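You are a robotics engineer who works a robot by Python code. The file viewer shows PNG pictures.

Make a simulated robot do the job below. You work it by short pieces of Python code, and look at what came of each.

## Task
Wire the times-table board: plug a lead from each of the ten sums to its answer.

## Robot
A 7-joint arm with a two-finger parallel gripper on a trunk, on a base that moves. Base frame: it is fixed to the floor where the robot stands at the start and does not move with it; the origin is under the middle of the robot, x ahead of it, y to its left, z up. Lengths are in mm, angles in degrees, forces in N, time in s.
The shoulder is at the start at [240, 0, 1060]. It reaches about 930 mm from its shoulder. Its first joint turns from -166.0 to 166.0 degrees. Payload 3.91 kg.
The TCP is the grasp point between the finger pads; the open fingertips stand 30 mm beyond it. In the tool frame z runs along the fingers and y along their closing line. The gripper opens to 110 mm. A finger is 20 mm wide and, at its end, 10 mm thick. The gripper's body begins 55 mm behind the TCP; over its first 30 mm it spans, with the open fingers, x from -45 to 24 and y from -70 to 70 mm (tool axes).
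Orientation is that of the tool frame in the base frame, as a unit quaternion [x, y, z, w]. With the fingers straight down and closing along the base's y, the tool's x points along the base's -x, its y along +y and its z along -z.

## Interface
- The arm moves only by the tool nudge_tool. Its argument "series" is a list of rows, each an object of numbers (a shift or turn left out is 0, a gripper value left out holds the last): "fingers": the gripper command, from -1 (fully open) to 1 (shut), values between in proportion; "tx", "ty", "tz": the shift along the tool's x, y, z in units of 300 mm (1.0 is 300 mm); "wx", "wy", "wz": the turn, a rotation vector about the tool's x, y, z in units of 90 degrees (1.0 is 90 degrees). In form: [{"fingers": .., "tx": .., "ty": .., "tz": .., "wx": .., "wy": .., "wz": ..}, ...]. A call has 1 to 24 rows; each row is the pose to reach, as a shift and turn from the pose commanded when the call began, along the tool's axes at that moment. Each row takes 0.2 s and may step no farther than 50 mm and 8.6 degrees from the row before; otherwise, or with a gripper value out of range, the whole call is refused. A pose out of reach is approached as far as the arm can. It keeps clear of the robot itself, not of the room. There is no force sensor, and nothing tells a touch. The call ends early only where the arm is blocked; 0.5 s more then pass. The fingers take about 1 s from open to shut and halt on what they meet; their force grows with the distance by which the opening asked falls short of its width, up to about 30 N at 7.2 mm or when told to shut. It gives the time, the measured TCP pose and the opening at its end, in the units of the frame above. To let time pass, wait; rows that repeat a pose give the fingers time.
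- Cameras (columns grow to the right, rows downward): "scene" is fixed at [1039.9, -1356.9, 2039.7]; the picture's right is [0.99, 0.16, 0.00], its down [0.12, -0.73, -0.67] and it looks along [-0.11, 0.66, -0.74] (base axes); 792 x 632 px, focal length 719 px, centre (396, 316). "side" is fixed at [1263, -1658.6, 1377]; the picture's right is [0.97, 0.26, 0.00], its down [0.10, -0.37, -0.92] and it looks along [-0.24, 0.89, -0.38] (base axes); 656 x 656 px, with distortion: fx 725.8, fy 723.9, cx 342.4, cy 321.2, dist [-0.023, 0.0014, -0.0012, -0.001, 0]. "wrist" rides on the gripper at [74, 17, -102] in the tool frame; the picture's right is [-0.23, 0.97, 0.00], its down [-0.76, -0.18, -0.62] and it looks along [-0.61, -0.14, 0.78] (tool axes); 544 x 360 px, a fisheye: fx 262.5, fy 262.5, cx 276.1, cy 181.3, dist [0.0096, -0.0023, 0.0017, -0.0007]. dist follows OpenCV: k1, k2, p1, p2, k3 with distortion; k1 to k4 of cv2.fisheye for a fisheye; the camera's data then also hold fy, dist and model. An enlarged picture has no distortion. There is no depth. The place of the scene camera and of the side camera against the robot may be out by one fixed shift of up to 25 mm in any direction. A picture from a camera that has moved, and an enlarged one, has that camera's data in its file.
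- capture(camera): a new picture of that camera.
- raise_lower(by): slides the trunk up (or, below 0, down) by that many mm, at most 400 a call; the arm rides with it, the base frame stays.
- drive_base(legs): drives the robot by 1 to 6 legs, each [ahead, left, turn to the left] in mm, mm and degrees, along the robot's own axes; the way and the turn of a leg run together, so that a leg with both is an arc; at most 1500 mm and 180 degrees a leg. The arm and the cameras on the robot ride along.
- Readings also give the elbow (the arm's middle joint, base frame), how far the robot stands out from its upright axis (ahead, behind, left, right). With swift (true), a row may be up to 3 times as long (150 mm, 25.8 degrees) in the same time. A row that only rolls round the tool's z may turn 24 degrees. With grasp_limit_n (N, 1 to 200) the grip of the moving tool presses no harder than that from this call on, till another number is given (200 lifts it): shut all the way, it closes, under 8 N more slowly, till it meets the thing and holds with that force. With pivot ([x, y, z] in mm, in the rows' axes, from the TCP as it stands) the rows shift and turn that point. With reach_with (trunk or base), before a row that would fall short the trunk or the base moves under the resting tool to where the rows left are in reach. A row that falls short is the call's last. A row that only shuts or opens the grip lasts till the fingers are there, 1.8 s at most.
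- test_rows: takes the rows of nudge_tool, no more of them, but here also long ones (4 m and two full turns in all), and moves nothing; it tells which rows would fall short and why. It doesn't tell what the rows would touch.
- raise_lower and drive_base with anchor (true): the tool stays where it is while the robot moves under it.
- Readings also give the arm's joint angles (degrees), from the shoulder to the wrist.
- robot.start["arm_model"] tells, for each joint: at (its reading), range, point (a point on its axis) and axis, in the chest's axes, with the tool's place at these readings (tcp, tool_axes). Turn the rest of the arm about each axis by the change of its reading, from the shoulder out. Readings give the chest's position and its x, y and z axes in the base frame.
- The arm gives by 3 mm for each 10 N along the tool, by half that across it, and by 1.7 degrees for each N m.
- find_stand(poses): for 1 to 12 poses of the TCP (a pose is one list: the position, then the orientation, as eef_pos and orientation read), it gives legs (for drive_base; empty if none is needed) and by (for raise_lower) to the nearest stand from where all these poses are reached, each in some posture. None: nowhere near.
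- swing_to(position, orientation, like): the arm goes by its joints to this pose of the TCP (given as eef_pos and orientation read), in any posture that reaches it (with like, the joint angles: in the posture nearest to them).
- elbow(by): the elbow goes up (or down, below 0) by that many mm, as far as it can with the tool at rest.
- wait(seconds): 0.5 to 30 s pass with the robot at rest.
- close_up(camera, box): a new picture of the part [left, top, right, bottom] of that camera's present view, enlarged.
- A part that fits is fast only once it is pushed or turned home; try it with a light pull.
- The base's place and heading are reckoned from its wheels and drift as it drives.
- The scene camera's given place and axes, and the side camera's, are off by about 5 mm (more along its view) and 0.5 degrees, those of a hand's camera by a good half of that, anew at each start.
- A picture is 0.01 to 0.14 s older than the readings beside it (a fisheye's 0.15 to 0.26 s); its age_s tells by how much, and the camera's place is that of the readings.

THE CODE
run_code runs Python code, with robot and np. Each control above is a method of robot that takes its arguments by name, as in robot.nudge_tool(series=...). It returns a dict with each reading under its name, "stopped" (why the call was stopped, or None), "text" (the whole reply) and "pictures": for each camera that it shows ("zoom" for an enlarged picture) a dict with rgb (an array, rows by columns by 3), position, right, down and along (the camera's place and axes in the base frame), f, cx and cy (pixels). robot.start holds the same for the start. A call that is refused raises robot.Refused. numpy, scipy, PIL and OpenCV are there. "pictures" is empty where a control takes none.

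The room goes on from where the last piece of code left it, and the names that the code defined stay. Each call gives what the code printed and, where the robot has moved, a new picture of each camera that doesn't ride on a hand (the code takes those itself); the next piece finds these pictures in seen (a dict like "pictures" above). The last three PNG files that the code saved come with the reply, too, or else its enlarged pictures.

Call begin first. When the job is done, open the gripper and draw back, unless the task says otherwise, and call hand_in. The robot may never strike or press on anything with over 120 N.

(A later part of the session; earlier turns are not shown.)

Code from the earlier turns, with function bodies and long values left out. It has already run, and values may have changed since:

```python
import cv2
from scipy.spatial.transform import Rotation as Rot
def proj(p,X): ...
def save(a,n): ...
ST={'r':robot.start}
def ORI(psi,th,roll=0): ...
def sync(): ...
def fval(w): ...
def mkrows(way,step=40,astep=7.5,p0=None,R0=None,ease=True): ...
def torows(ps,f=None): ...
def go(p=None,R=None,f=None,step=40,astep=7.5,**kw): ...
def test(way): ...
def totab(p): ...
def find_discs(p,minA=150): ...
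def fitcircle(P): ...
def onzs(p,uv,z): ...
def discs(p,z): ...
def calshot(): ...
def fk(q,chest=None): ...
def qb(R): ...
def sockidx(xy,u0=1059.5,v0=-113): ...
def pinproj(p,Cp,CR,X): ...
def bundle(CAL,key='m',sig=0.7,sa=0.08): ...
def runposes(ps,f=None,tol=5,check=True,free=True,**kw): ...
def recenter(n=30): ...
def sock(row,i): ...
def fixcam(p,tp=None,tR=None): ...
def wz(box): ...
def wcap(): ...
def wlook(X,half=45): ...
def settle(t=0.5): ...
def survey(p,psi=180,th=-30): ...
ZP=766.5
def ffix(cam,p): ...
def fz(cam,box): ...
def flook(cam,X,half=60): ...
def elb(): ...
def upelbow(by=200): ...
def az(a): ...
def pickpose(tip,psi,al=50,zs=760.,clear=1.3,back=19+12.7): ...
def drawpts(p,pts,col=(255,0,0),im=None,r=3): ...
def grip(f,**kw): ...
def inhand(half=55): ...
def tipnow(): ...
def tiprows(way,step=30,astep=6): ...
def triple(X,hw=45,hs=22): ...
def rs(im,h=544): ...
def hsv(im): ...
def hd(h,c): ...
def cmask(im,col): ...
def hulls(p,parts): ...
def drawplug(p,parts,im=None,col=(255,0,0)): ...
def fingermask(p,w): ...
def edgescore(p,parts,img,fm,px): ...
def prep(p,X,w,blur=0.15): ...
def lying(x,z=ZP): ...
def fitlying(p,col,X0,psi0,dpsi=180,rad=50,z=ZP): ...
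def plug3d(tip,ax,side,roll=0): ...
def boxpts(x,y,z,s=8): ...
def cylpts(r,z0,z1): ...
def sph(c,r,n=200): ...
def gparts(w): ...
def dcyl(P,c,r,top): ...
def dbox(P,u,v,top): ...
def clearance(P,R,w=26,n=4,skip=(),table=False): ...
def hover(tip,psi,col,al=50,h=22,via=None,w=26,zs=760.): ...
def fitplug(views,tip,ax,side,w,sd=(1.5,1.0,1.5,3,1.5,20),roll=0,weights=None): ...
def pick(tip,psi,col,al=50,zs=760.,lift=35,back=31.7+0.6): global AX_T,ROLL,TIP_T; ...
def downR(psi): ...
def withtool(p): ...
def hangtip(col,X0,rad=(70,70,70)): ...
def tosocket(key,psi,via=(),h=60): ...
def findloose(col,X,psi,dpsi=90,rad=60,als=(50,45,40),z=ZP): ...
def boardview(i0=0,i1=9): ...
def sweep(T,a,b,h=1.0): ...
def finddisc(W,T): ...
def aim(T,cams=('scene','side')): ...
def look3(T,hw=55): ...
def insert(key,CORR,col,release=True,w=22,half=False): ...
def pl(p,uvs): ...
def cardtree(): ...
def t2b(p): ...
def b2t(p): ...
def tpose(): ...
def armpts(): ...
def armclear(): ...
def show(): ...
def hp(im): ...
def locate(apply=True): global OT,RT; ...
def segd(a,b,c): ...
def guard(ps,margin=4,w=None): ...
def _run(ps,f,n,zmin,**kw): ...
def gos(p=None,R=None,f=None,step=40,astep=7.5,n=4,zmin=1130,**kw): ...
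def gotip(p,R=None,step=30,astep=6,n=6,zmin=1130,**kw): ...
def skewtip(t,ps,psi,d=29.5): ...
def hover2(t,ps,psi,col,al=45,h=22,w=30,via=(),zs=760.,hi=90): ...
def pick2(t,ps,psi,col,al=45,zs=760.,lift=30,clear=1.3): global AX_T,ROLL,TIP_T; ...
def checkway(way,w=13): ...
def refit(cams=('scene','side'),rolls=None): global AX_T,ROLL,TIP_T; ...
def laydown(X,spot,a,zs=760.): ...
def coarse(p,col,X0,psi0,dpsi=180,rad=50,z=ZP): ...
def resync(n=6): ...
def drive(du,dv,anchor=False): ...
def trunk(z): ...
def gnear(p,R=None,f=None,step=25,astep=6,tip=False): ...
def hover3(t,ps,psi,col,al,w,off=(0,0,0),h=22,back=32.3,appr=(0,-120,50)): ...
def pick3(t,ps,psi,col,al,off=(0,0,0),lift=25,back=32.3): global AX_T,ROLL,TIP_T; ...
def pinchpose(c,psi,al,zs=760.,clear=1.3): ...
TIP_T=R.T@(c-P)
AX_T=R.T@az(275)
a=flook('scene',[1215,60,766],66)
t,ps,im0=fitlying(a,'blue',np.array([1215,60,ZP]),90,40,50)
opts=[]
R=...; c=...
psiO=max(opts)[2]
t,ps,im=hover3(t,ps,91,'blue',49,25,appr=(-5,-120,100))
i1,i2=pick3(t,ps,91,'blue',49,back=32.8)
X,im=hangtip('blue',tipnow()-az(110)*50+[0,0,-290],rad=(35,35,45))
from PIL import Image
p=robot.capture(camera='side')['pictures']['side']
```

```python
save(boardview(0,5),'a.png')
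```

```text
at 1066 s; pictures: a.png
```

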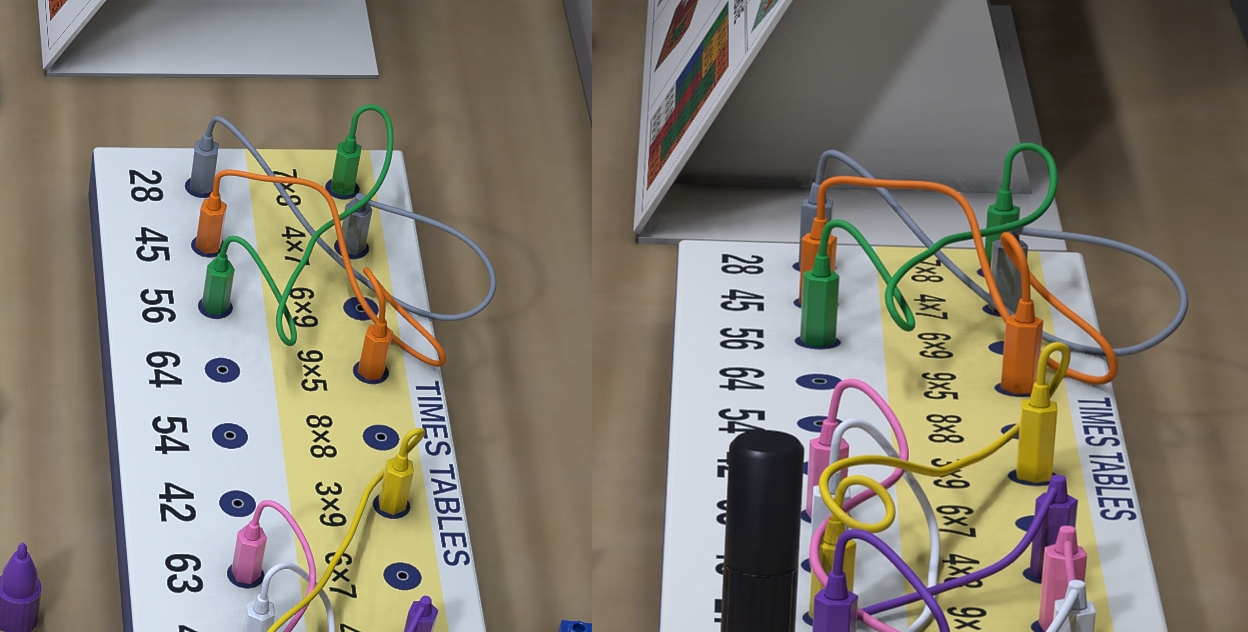

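```python
X,im=hangtip('blue',X,(25,25,25))
laydown(X,(808,-285),0)
save(flook('scene',np.array([900,-290,800.]),170)['rgb'],'b.png')
checkway([([985,-280,930],ORI(125,28)),(sock(0,4)+[0,0,70],downR(145))])
```

```text
hang [ 857.1  -269.48  851.88] score 1.52 offset [  27.1   -49.48 -283.12]
Traceback (most recent call last):
  File "code60", line 7, in laydown
    gotip(B+[0,0,10],step=15); settle(1.5)
    ~~~~~^^^^^^^^^^^^^^^^^^^^
  File "code56", line 17, in gotip
    def gotip(p,R=None,step=30,astep=6,n=6,zmin=1130,**kw): _run(tiprows([(p,R)],step,astep),None,n,zmin,**kw)
                                                            ~~~~^^^^^^^^^^^^^^^^^^^^^^^^^^^^^^^^^^^^^^^^^^^^^^
  File "code56", line 12, in _run
    runposes(ps[i:i+n],f,**kw)
    ~~~~~~~~^^^^^^^^^^^^^^^^^^
  File "code11", line 9, in runposes
    if 'every row is in reach' not in t: raise RuntimeError('reach: '+t)
                                         ^^^^^^^^^^^^^^^^^^^^^^^^^^^^^^^
RuntimeError: reach: would fall short: row 5, 6 (row 5: joint 4 at its end (1 is at the shoulder); short by 8.0 mm and 0.0 degrees; the last pose is in reach with the trunk moved by -50.0 mm; with reach_with the robot looks for a place from which the rows are in reach)
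at 1070 s; pictures: scene, side, 2155_zoom.png, 2156_zoom.png
```

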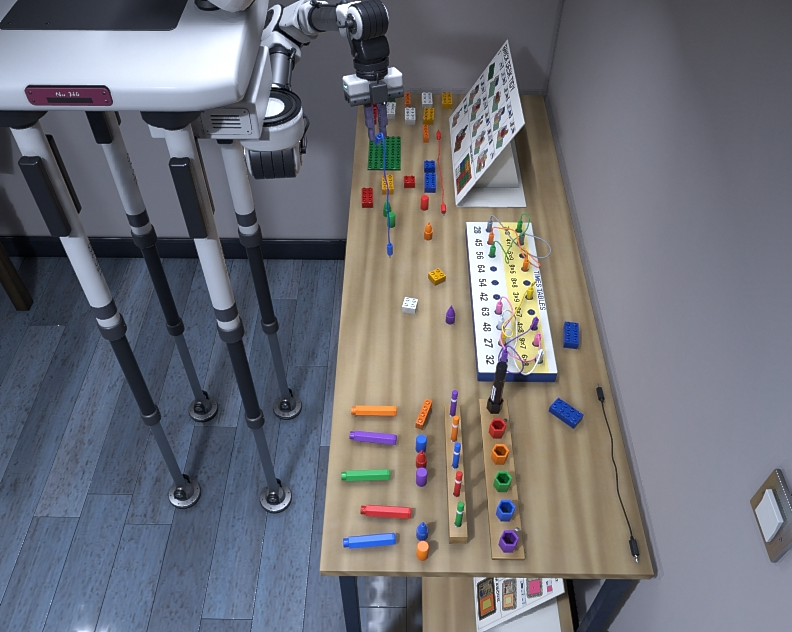

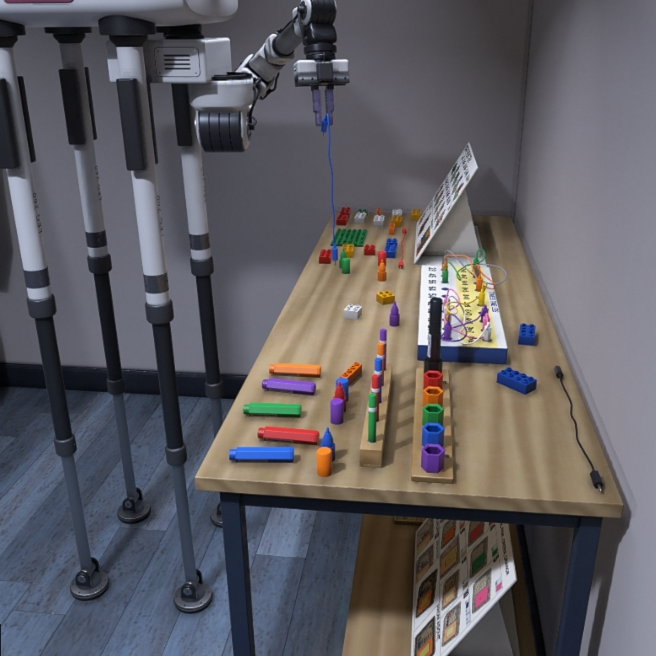

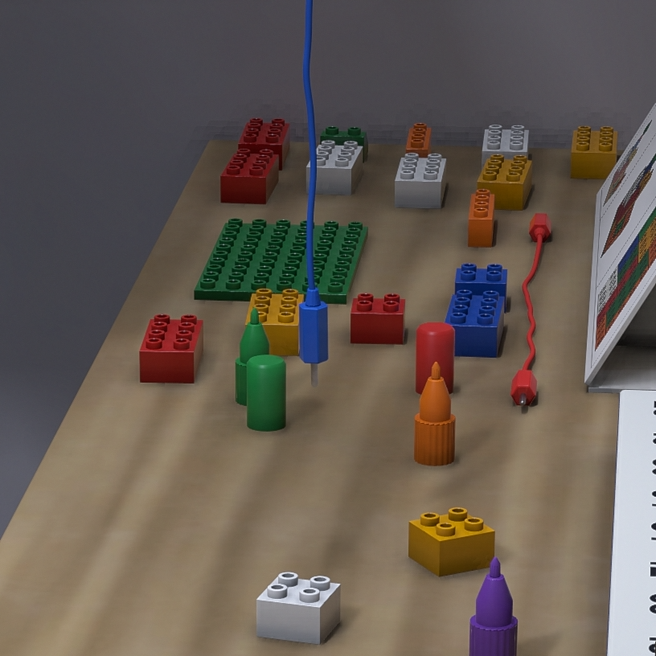

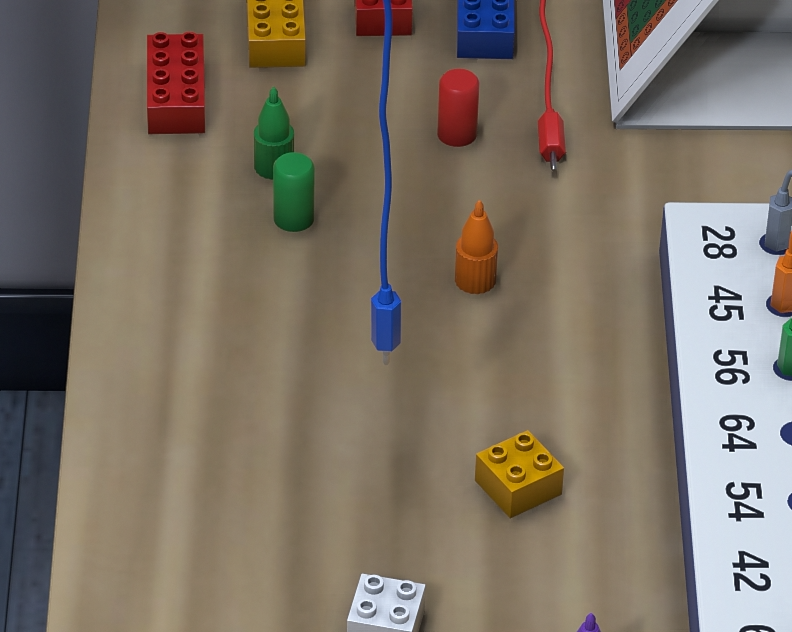

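```python
OFF=X-np.array([830,-220,1135.]); show(); print(tipnow())
Q=Rot.from_euler('z',-25,degrees=True).as_matrix(); OFF2=Q@OFF
B=np.array([808,-285,760.])-OFF2; print(B)
R=ORI(85,12)
checkway([([B[0],B[1],1135],R),(B+[0,0,10],R),(B+[8,0,-3],R),(B+[60,0,-25],R),(B+[105,0,-70],R)])
gotip([B[0],B[1],1110],R,step=10,astep=3); settle(2)
X,im=hangtip('blue',tipnow()+OFF2,(30,30,20)); save(im,'a.png')
```

```text
t 1068.8 tcp [ 779.9 -238.8 1187.4] w 13.1 q [-96, 98, 43, 140, -136, -99, 13] elbow [ 561.   56. 1237.] shoulder [ 574. -297. 1160.] {'card': 495, 'pen': 551, 'low': 1102} 
[ 780.9  -235.52 1135.  ]
[ 804.35 -228.7  1043.12]
[ 804. -229. 1135.] (368.0, 'fing', 'orangecone') rear [ 803. -253. 1180.]
[ 804. -229. 1053.] (293.7, 'fing', 'orangecone') rear [ 803. -253. 1098.]
[ 812. -229. 1040.] (280.2, 'fing', 'orangecone') rear [ 811. -253. 1085.]
[ 864. -229. 1018.] (251.7, 'fing', 'orangecone') rear [ 863. -253. 1063.]
[ 909. -229.  973.] (206.3, 'fing', 'plug02') rear [ 908. -253. 1018.]
every row is in reach
hang [ 802.   -280.5   825.88] score 1.49 offset [  -2.35  -51.8  -284.12]
at 1075 s; pictures: scene, side, a.png
```

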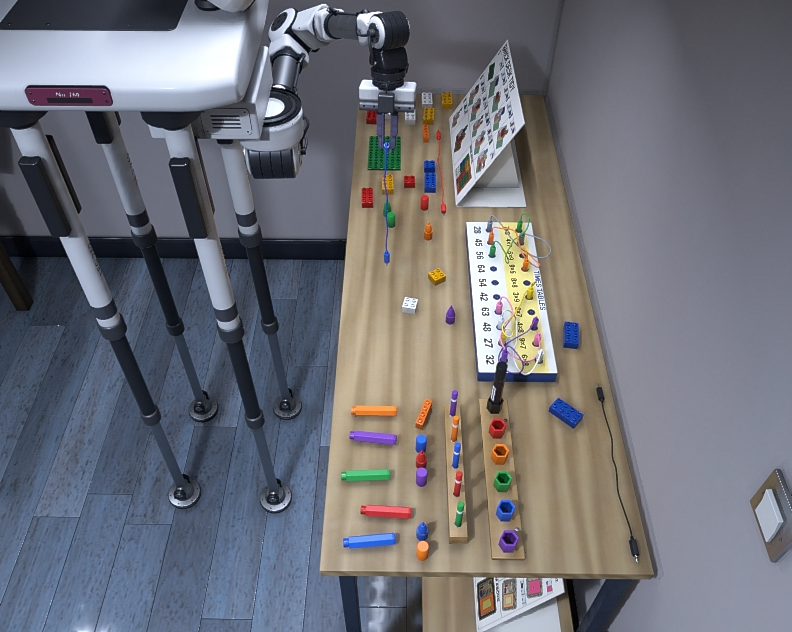

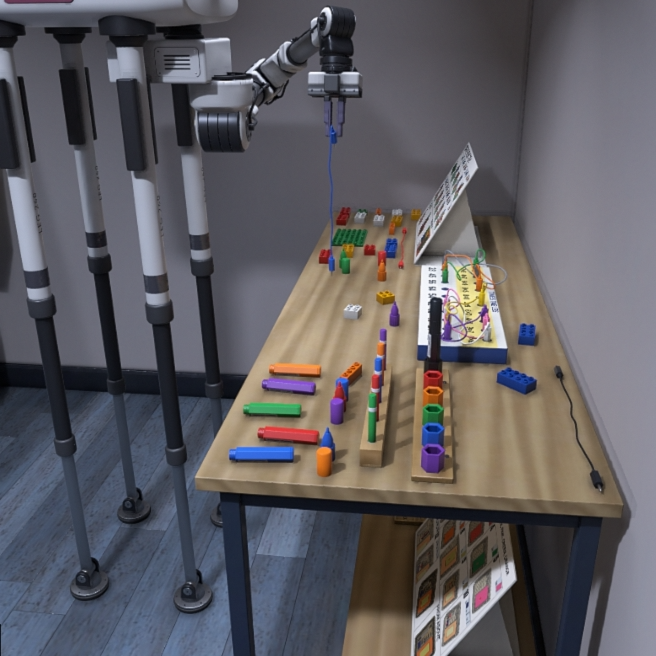

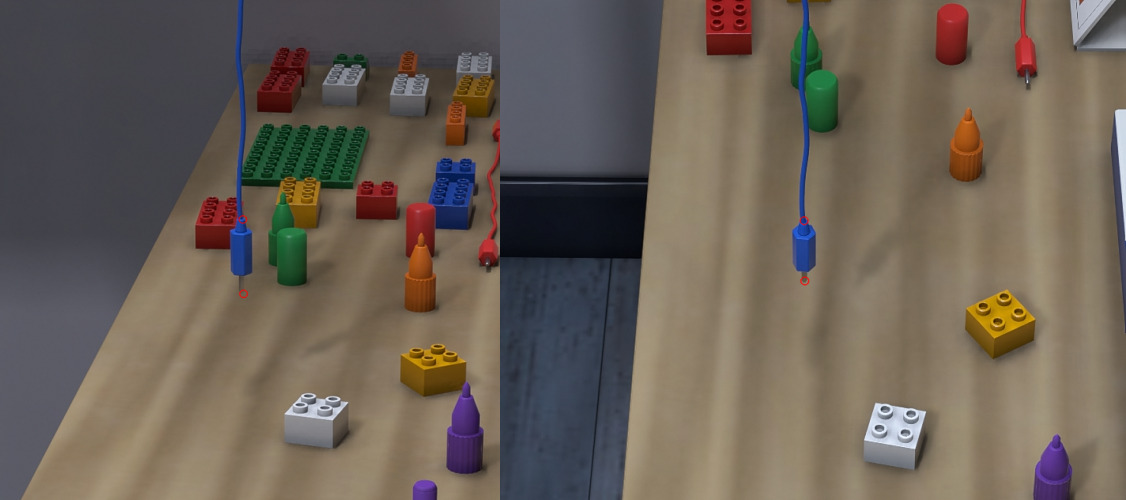

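```python
laydown(X,(806,-288),0)
checkway([([985,-280,930],ORI(120,28)),(sock(0,4)+[0,0,70],downR(145))])
CORR,im=tosocket((0,4),145,via=[([985,-280,930],ORI(120,28))],h=70)
save(im,'a.png'); save(flook('scene',np.array([950,-290,800.]),170)['rgb'],'b.png')
```

```text
laid; tip at [ 913.35 -236.2   974.12]
[ 985 -280  930] (140.8, 'fing', 'plug02') rear [ 991. -289.  980.]
[1061. -304.  866.] (84.6, 'fing', 'plug02') rear [1061. -304.  917.]
every row is in reach
clear [(28.5, 'body', 'plug02'), (43.3, 'fing', 'plug02'), (45.4, 'body', 'plug01'), (59.8, 'fing', 'plug13')]
  fit [ 0.74  0.18  1.34 -0.8  -0.83 -1.25] score 104.7
disc 0.69 [-0.74  0.78 -1.86] tip-T [ 0.56 -0.43  3.41] pred [0. 0. 6.] axis [ 0.   -0.02 -1.  ]
t 1093.1 tcp [1043.3 -291.2  847.4] w 13.0 q [-73, 86, 115, 124, -48, -35, -34] elbow [ 705.   34. 1125.] shoulder [ 574. -297. 1164.] {'card': 226, 'pen': 373, 'low': 945}
at 1093 s; pictures: scene, side, a.png, b.png
```

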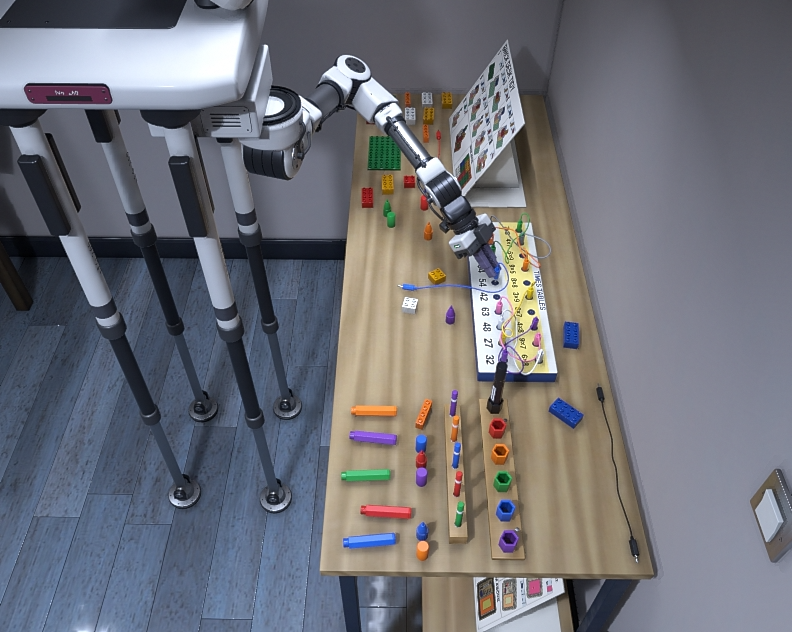

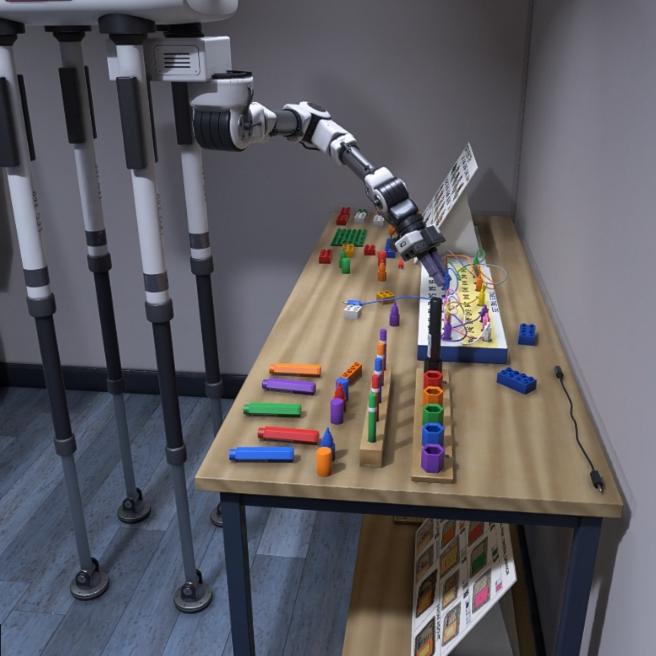

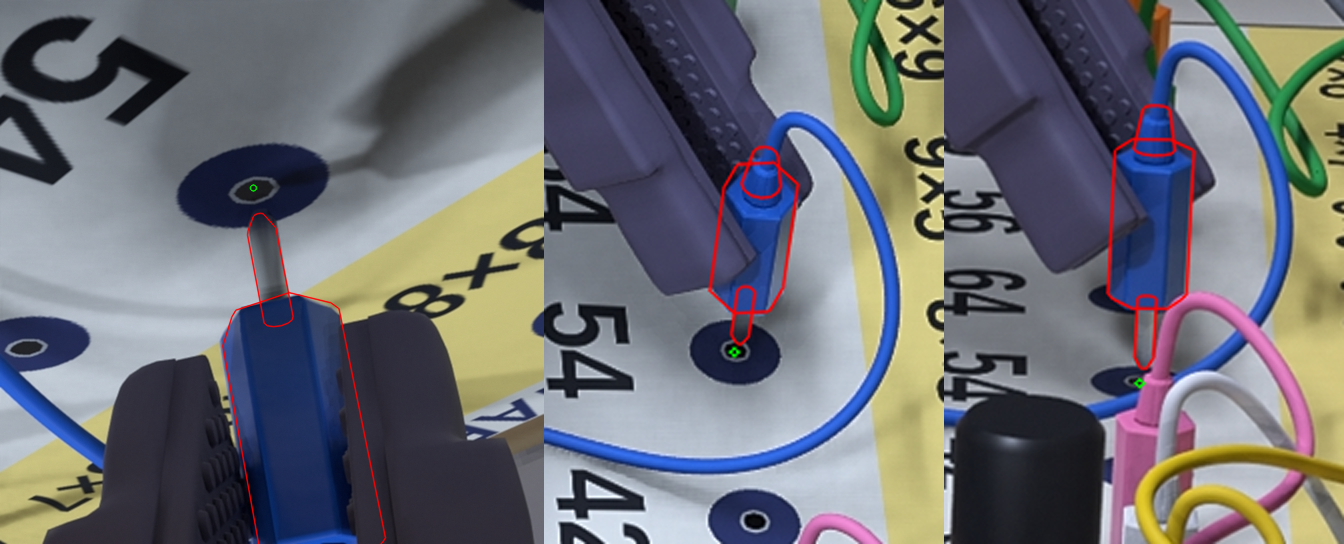

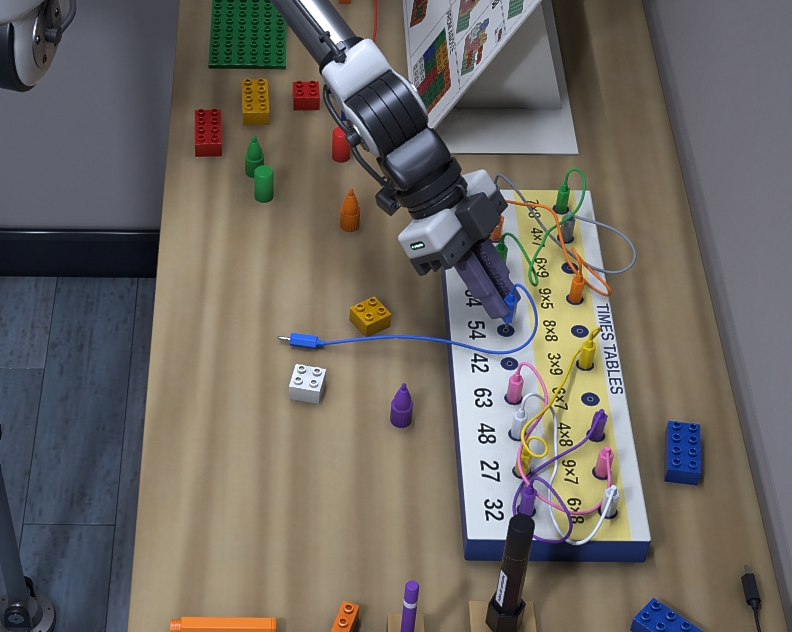

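```python
im=insert((0,4),CORR,'blue'); save(im,'a.png')
gos([960,-200,960],ORI(165,-5)); settle()
t,ps,im=findloose('blue',(850,-293),178,40,40); save(im,'b.png'); show()
```

```text
insert (0, 4) [(-4, -1.2), (-10, -0.2), (-17, 5.3), (-19.5, 3.0), ('pull', -4.6, 'rose', -0.4)] w 13.0
blue coarse 0.77 [ 825.86 -290.54  766.5 ] 174.0 fine 97.0 [ 826.04 -288.05  766.5 ] 170.4
   50 [(8.9, 'fing', 'yellowbrick'), (9.3, 'box', 'yellowbrick'), (13.4, 'body', 'purplecone')]
   45 [(12.8, 'fing', 'yellowbrick'), (13.1, 'box', 'yellowbrick'), (19.5, 'fing', 'whitebrick')]
   40 [(16.6, 'fing', 'yellowbrick'), (19.2, 'box', 'yellowbrick'), (19.5, 'fing', 'whitebrick')]
t 1108.7 tcp [ 959.4 -199.4  960.2] w 22.1 q [-72, 109, 99, 122, -105, -77, -30] elbow [ 712.   17. 1266.] shoulder [ 573. -296. 1153.] {'card': 248, 'pen': 434, 'low': 1095}
at 1109 s; pictures: scene, side, a.png, b.png
```

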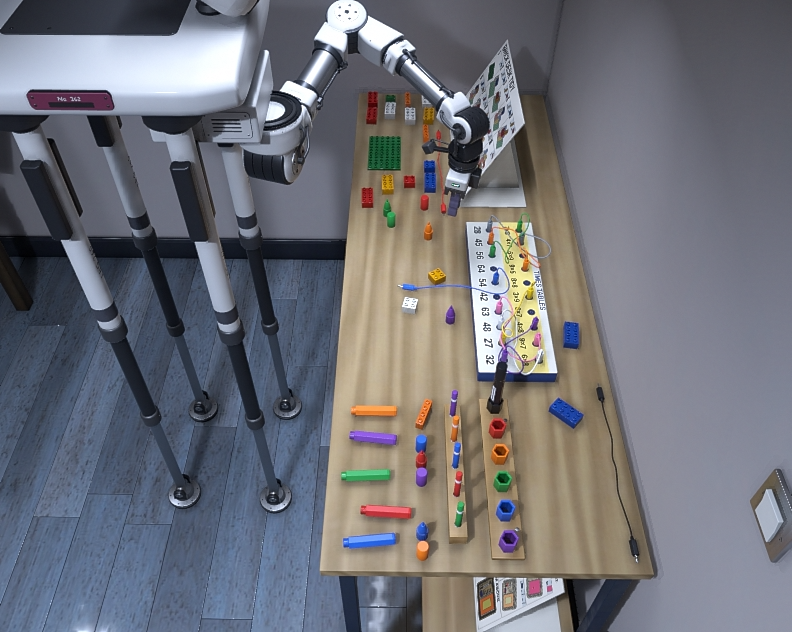

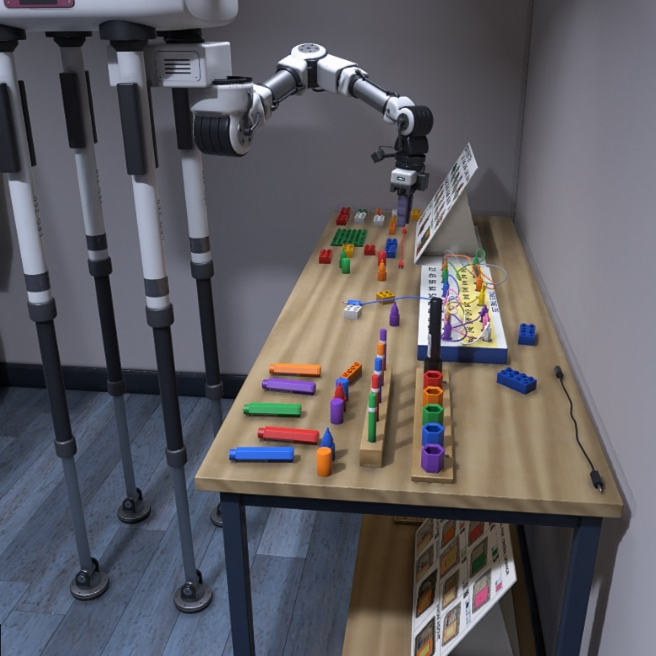

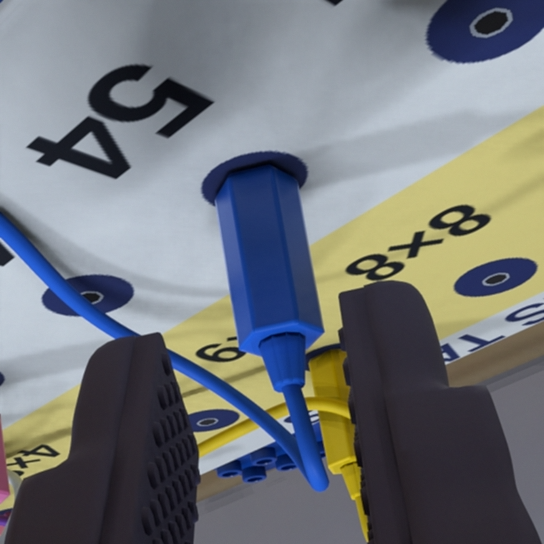

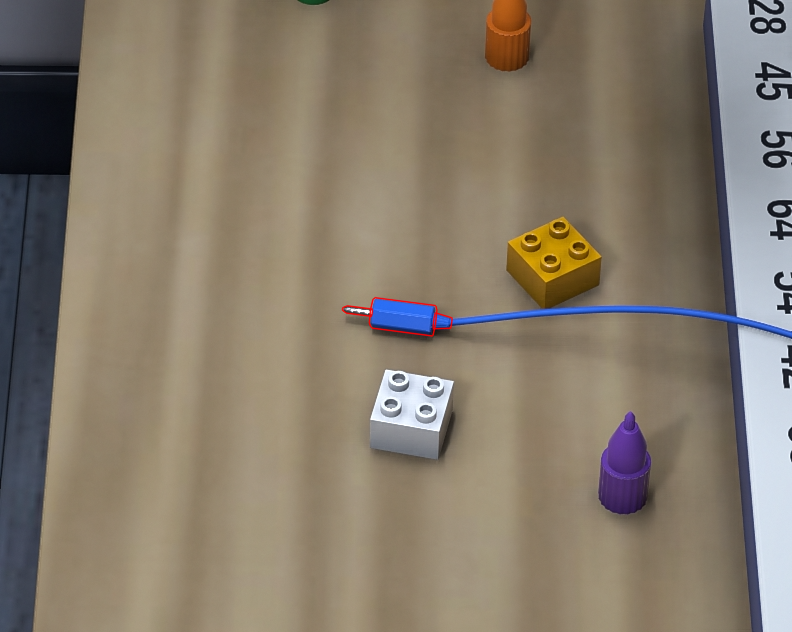

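```python
t,ps,im=hover(t,ps,'blue',44,via=[([900,-270,930],ORI(170,-20))]); save(im,'a.png')
```

```text
clear [(13.5, 'fing', 'yellowbrick'), (14.3, 'box', 'yellowbrick'), (19.5, 'fing', 'whitebrick'), (23.4, 'body', 'purplecone')]
blue coarse 0.88 [ 825.25 -288.5   766.5 ] 170.35564584923287 fine 100.5 [ 826.54 -288.31  766.5 ] 170.0
t 1112.7 tcp [ 870.9 -295.7  812. ] w 25.7 q [-47, 91, 120, 109, -114, -91, -46] elbow [ 841.  -52. 1139.] shoulder [ 574. -297. 1150.] {'card': 221, 'pen': 254, 'low': 902}
at 1113 s; pictures: scene, side, a.png
```

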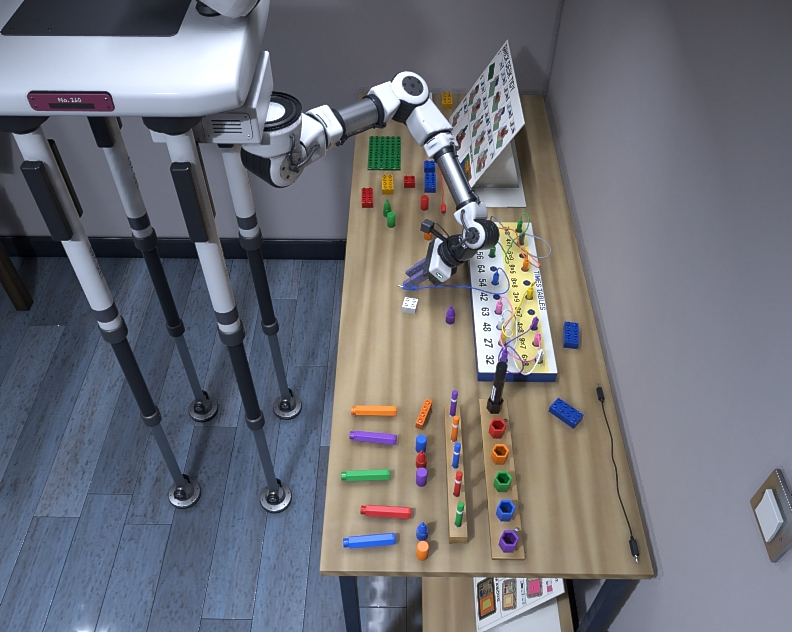

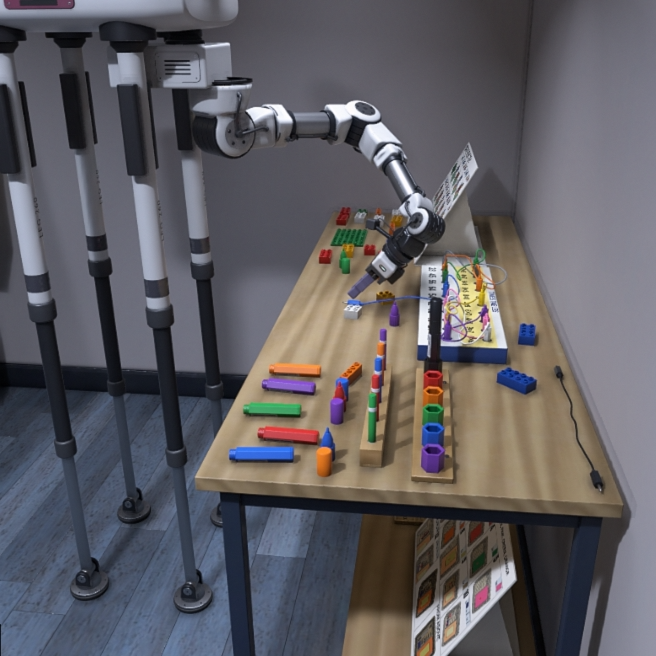

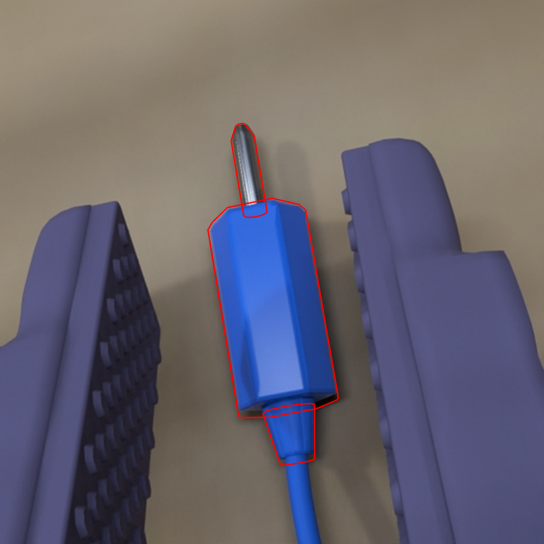

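```python
i1,i2=pick3(t,ps,ps,'blue',44,back=32.8,lift=30); save(np.hstack([i1,i2]),'a.png')
```

```text
blue coarse 0.88 [ 824.74 -287.76  766.5 ] 170.0308030328231 fine 99.3 [ 826.4  -288.28  766.5 ] 170.4
down e [ 0.45 -0.41  0.27] plug moved [-0.14  0.04  0.  ] 0.4 {'card': 216, 'pen': 250, 'low': 880}
w 13.0
  fit [  0.95  -0.11   0.74  -0.13   0.27 -10.87] score 47.0
held [17.44  0.03 50.38] [0.72 0.   0.7 ] w 13.0
at 1118 s; pictures: scene, side, a.png
```

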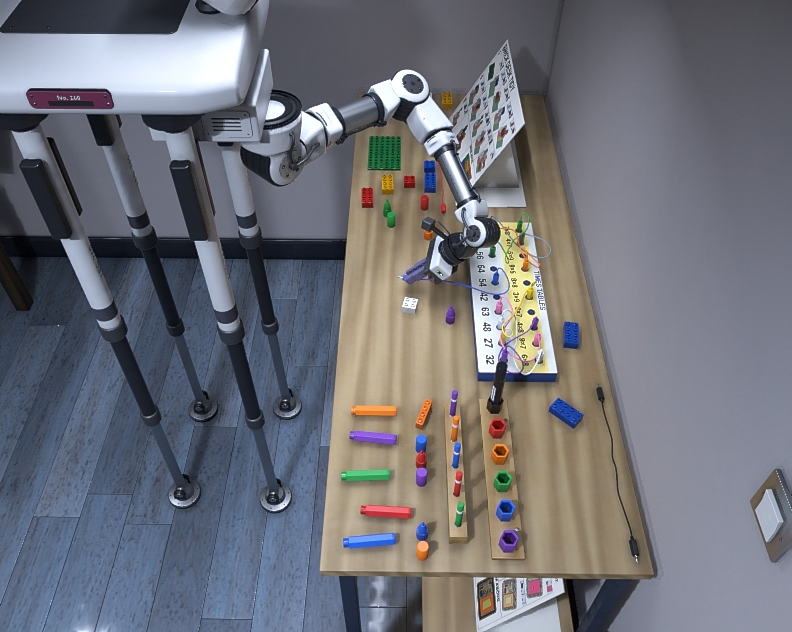

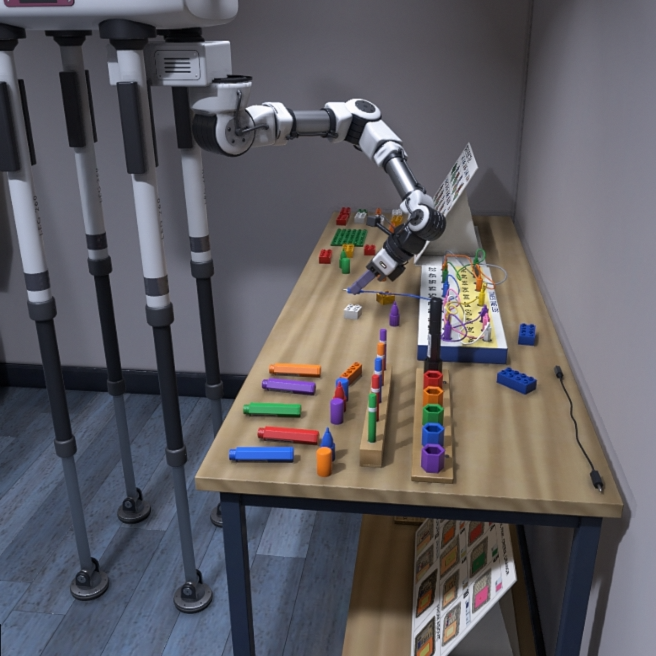

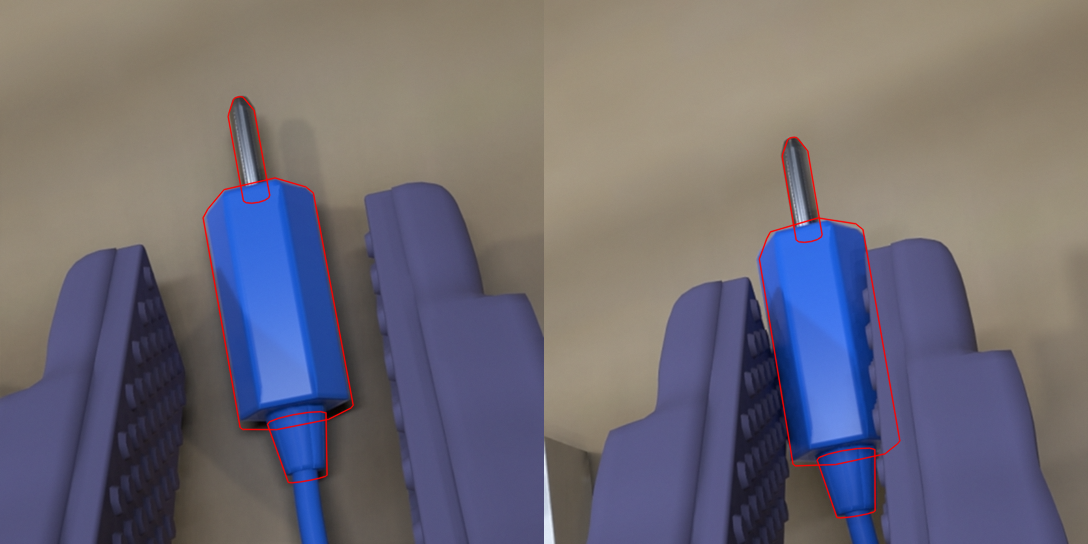

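```python
T=sock(1,2)
way=[([900,-295,900],ORI(ps,-10)),([1045,-315,975],downR(180)),([1135,-250,940],downR(180)),(T+[0,0,75],downR(180))]
checkway(way)
for psi in (150,165,180,195,210): 
    R=downR(psi); print(psi,clearance(T-[0,0,14]-R@TIP_T,R,22,skip=('board',)))
for p,R in way: gotip(p,R,step=20)
settle(); save(look3(T,70),'a.png'); save(boardview(0,5),'b.png'); show()
```

```text
[ 900 -295  900] (40.2, 'fing', 'yellowbrick') rear [ 942. -303.  929.]
[1045 -315  975] (129.8, 'fing', 'purplecone') rear [1045. -315. 1026.]
[1135 -250  940] (125.6, 'fing', 'plug13') rear [1135. -250.  991.]
[1137. -210.  871.] (61.3, 'fing', 'plug11') rear [1137. -210.  922.]
every row is in reach
150 [(5.7, 'fing', 'plug11'), (13.4, 'fing', 'plug02'), (16.7, 'body', 'plug01'), (17.9, 'body', 'plug02')]
165 [(10.3, 'fing', 'plug11'), (16.0, 'fing', 'plug02'), (16.5, 'body', 'plug01'), (16.7, 'body', 'plug02')]
180 [(14.9, 'fing', 'plug11'), (15.2, 'fing', 'plug13'), (16.4, 'body', 'plug01'), (16.6, 'body', 'plug02')]
195 [(10.7, 'fing', 'plug13'), (15.8, 'fing', 'plug02'), (16.5, 'body', 'plug02'), (17.6, 'fing', 'plug11')]
210 [(6.0, 'fing', 'plug13'), (13.1, 'fing', 'plug02'), (17.6, 'body', 'plug02'), (19.4, 'fing', 'plug11')]
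t 1126.3 tcp [1112.5 -209.7  916.9] w 13.0 q [-71, 94, 108, 122, -37, -50, -74] elbow [ 718.   34. 1172.] shoulder [ 574. -297. 1155.] {'card': 220, 'pen': 388, 'low': 1001}
at 1126 s; pictures: scene, side, a.png, b.png
```

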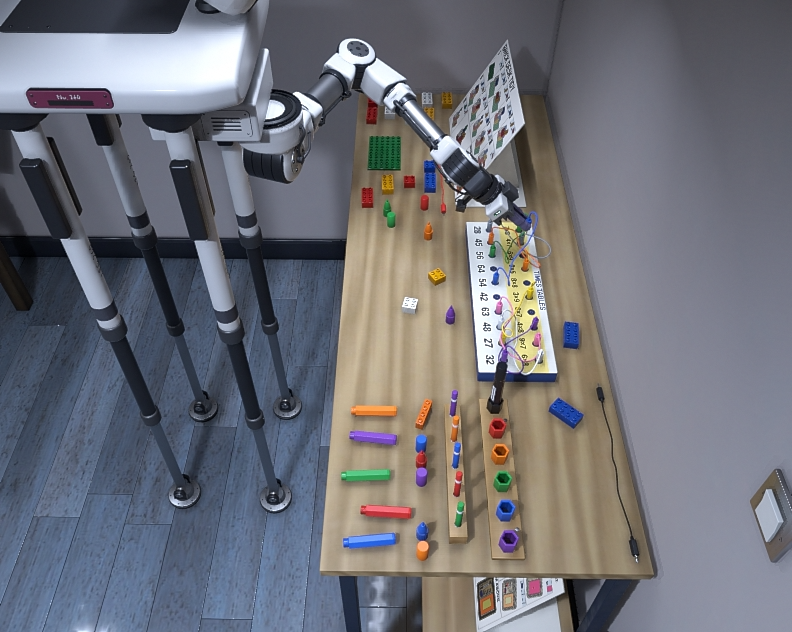

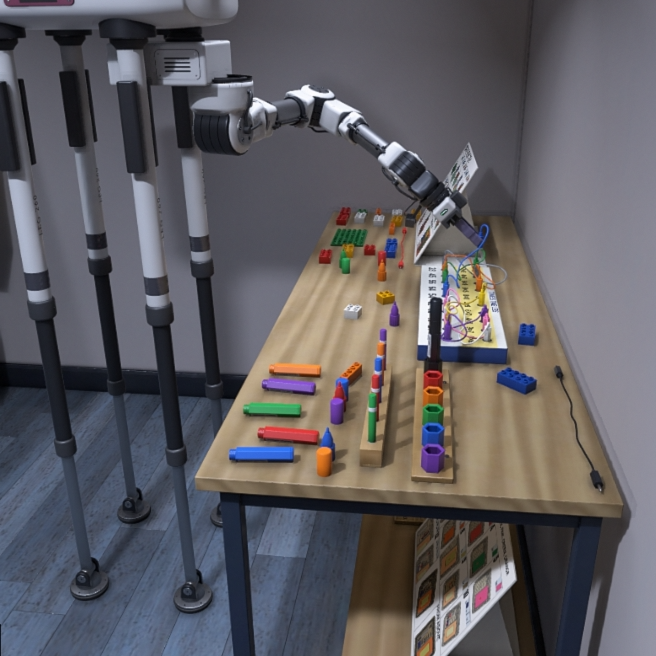

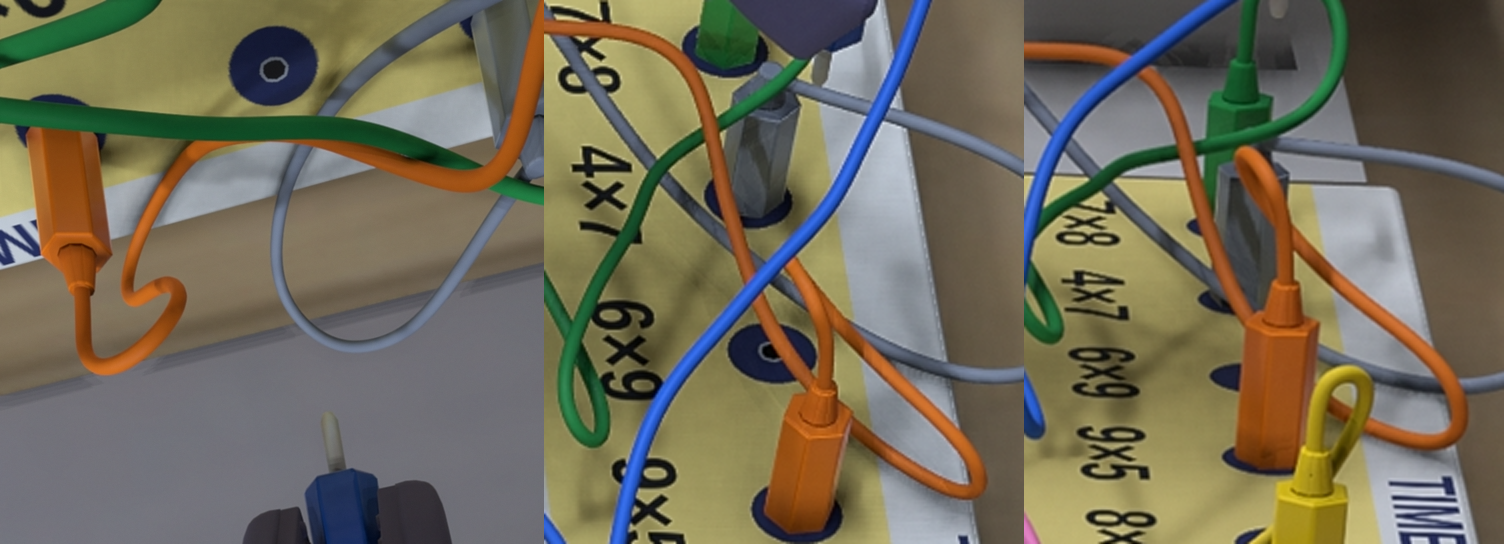

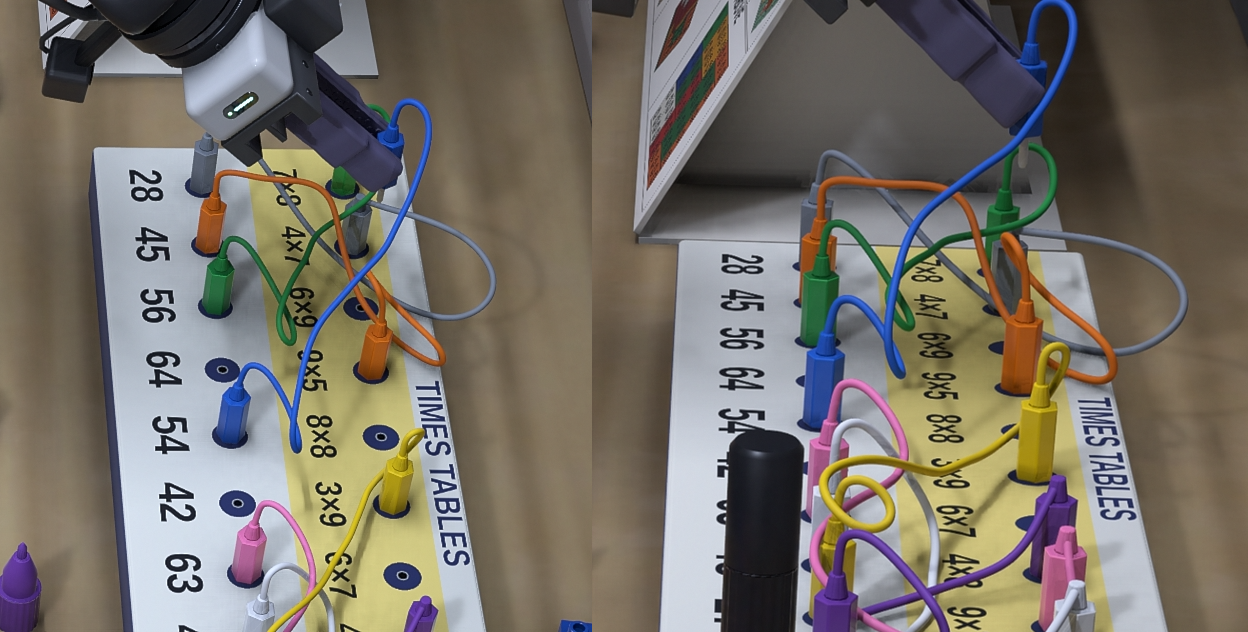

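```python
def carve(T,cols,views,hw=45,zr=(0,70),s=1.0):
    G=T+boxpts((-hw,hw),(-hw,hw),zr,s=s); out={}
    for col in cols:
        ok=np.ones(len(G),bool)
        for p in views:
            m=cv2.dilate(cmask(p['rgb'],col).astype(np.uint8),np.ones((3,3),np.uint8))>0
            uv=proj(p,G); i=np.round(uv[:,1]).astype(int); j=np.round(uv[:,0]).astype(int)
            ins=(i>=0)&(i<m.shape[0])&(j>=0)&(j<m.shape[1])
            ok&=ins&m[np.clip(i,0,m.shape[0]-1),np.clip(j,0,m.shape[1]-1)]
        out[col]=G[ok]-T
    return out
def plotcarve(C,hw=45,sc=6):
    W=2*hw*sc; A=np.full((W,W,3),255,np.uint8); B=np.full((W,W,3),255,np.uint8); D=B.copy()
    COL=dict(orange=(255,120,0),green=(0,160,0),grey=(120,120,120),blue=(0,60,255),yellow=(220,200,0),pink=(255,100,200),purple=(120,0,200),red=(220,0,0),black=(0,0,0),white=(190,190,230))
    for g in range(-hw+hw%10,hw+1,10):
        for I in (A,B,D): cv2.line(I,((g+hw)*sc,0),((g+hw)*sc,W),(225,225,225) if g else (0,0,0),1)
        cv2.line(A,(0,(g+hw)*sc),(W,(g+hw)*sc),(225,225,225) if g else (0,0,0),1)
    for g in range(0,2*hw,10):
        for I in (B,D): cv2.line(I,(0,W-1-g*sc),(W,W-1-g*sc),(225,225,225),1)
    for c,P in C.items():
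        for q in P:
            cv2.circle(A,(int((q[0]+hw)*sc),int((hw-q[1])*sc)),3,COL[c],-1); cv2.circle(B,(int((q[0]+hw)*sc),int(W-q[2]*sc)),3,COL[c],-1); cv2.circle(D,(int((q[1]+hw)*sc),int(W-q[2]*sc)),3,COL[c],-1)
    cv2.circle(A,(hw*sc,hw*sc),8*sc,(0,0,0),1)
    for I,s in ((A,'u right, v up'),(B,'u right, z up'),(D,'v right, z up')): cv2.putText(I,s,(5,20),0,0.7,(0,0,0),1); cv2.rectangle(I,(0,0),(W-1,W-1),(0,0,0),1)
    return np.hstack([A,B,D])
Wv=wlook(T+[0,0,20],80); Sv=flook('scene',T+[0,0,22],66)
C=carve(T,['orange','green','blue'],[Wv,Sv]); save(plotcarve(C),'a.png')
P=C['orange']
for z in range(2,70,6):
    q=P[(abs(P[:,2]-z)<=1.5)&(P[:,1]>-30)]
    if len(q): print(z,q.mean(0).round(0),q.min(0),q.max(0))
```

```text
2 [ 14. -21.   2.] [  9. -29.   1.] [21.  4.  3.]
8 [  8. -19.   8.] [  2. -29.   7.] [15.  8.  9.]
14 [  3. -16.  14.] [ -4. -29.  13.] [10. 11. 15.]
20 [ -2. -23.  20.] [ -8. -29.  19.] [ 5. -7. 21.]
26 [ -6. -15.  26.] [-11. -29.  25.] [-1. 11. 27.]
32 [-11.   8.  32.] [-17. -29.  31.] [10. 45. 33.]
38 [-11.  12.  38.] [-21. -29.  37.] [ 7. 45. 39.]
44 [-14.  16.  44.] [-39. -29.  43.] [ 2. 45. 45.]
50 [-25.  23.  50.] [-45. -29.  49.] [-3. 44. 51.]
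56 [-30.  23.  56.] [-45. -29.  55.] [-15.  40.  57.]
62 [-29.   3.  62.] [-43. -29.  61.] [-17.  33.  63.]
68 [-31.  -6.  67.] [-45. -29.  67.] [-21.  27.  69.]
at 1126 s; pictures: a.png
```

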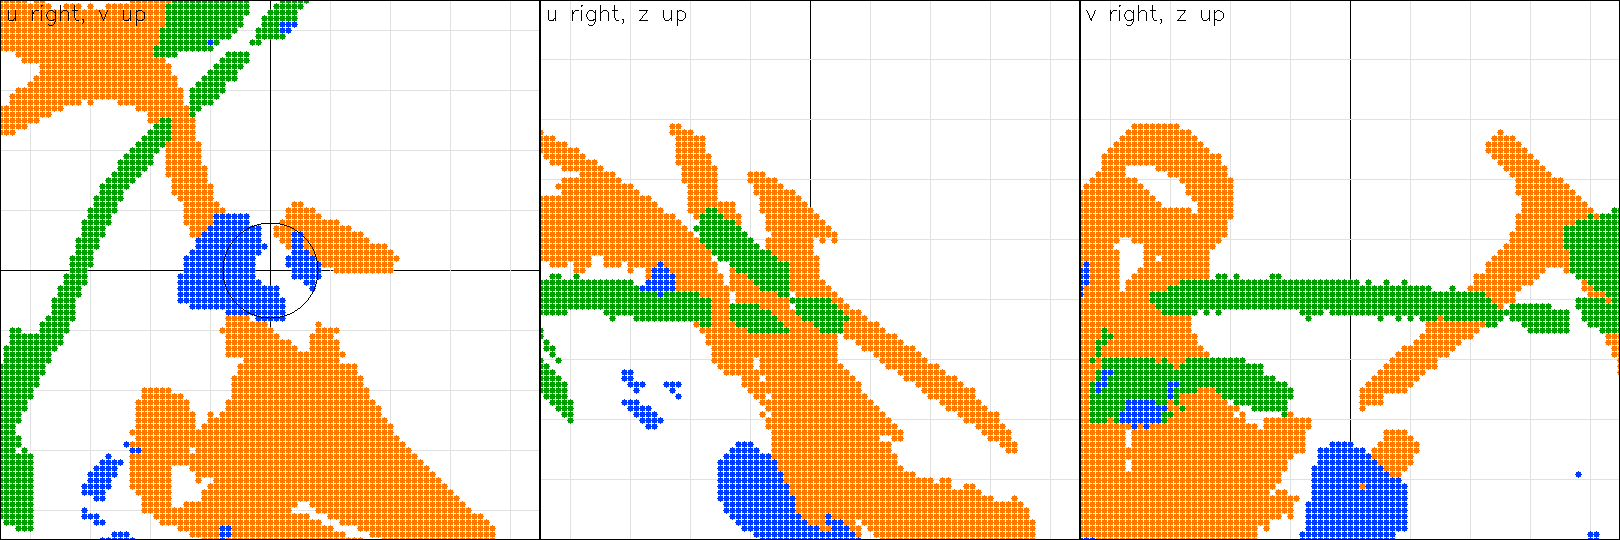

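```python
gotip(T+[8,1,35],step=12); settle(); a=look3(T,55)
gotip(T+[8,1,6],step=6); settle(); b=look3(T,55)
save(np.vstack([a,b]),'a.png'); print(tpose()[0]-ST['cp'],ST['r']['width'])
```

```text
[ 0.84 -0.37  0.21] 13.0
at 1130 s; pictures: scene, side, a.png
```

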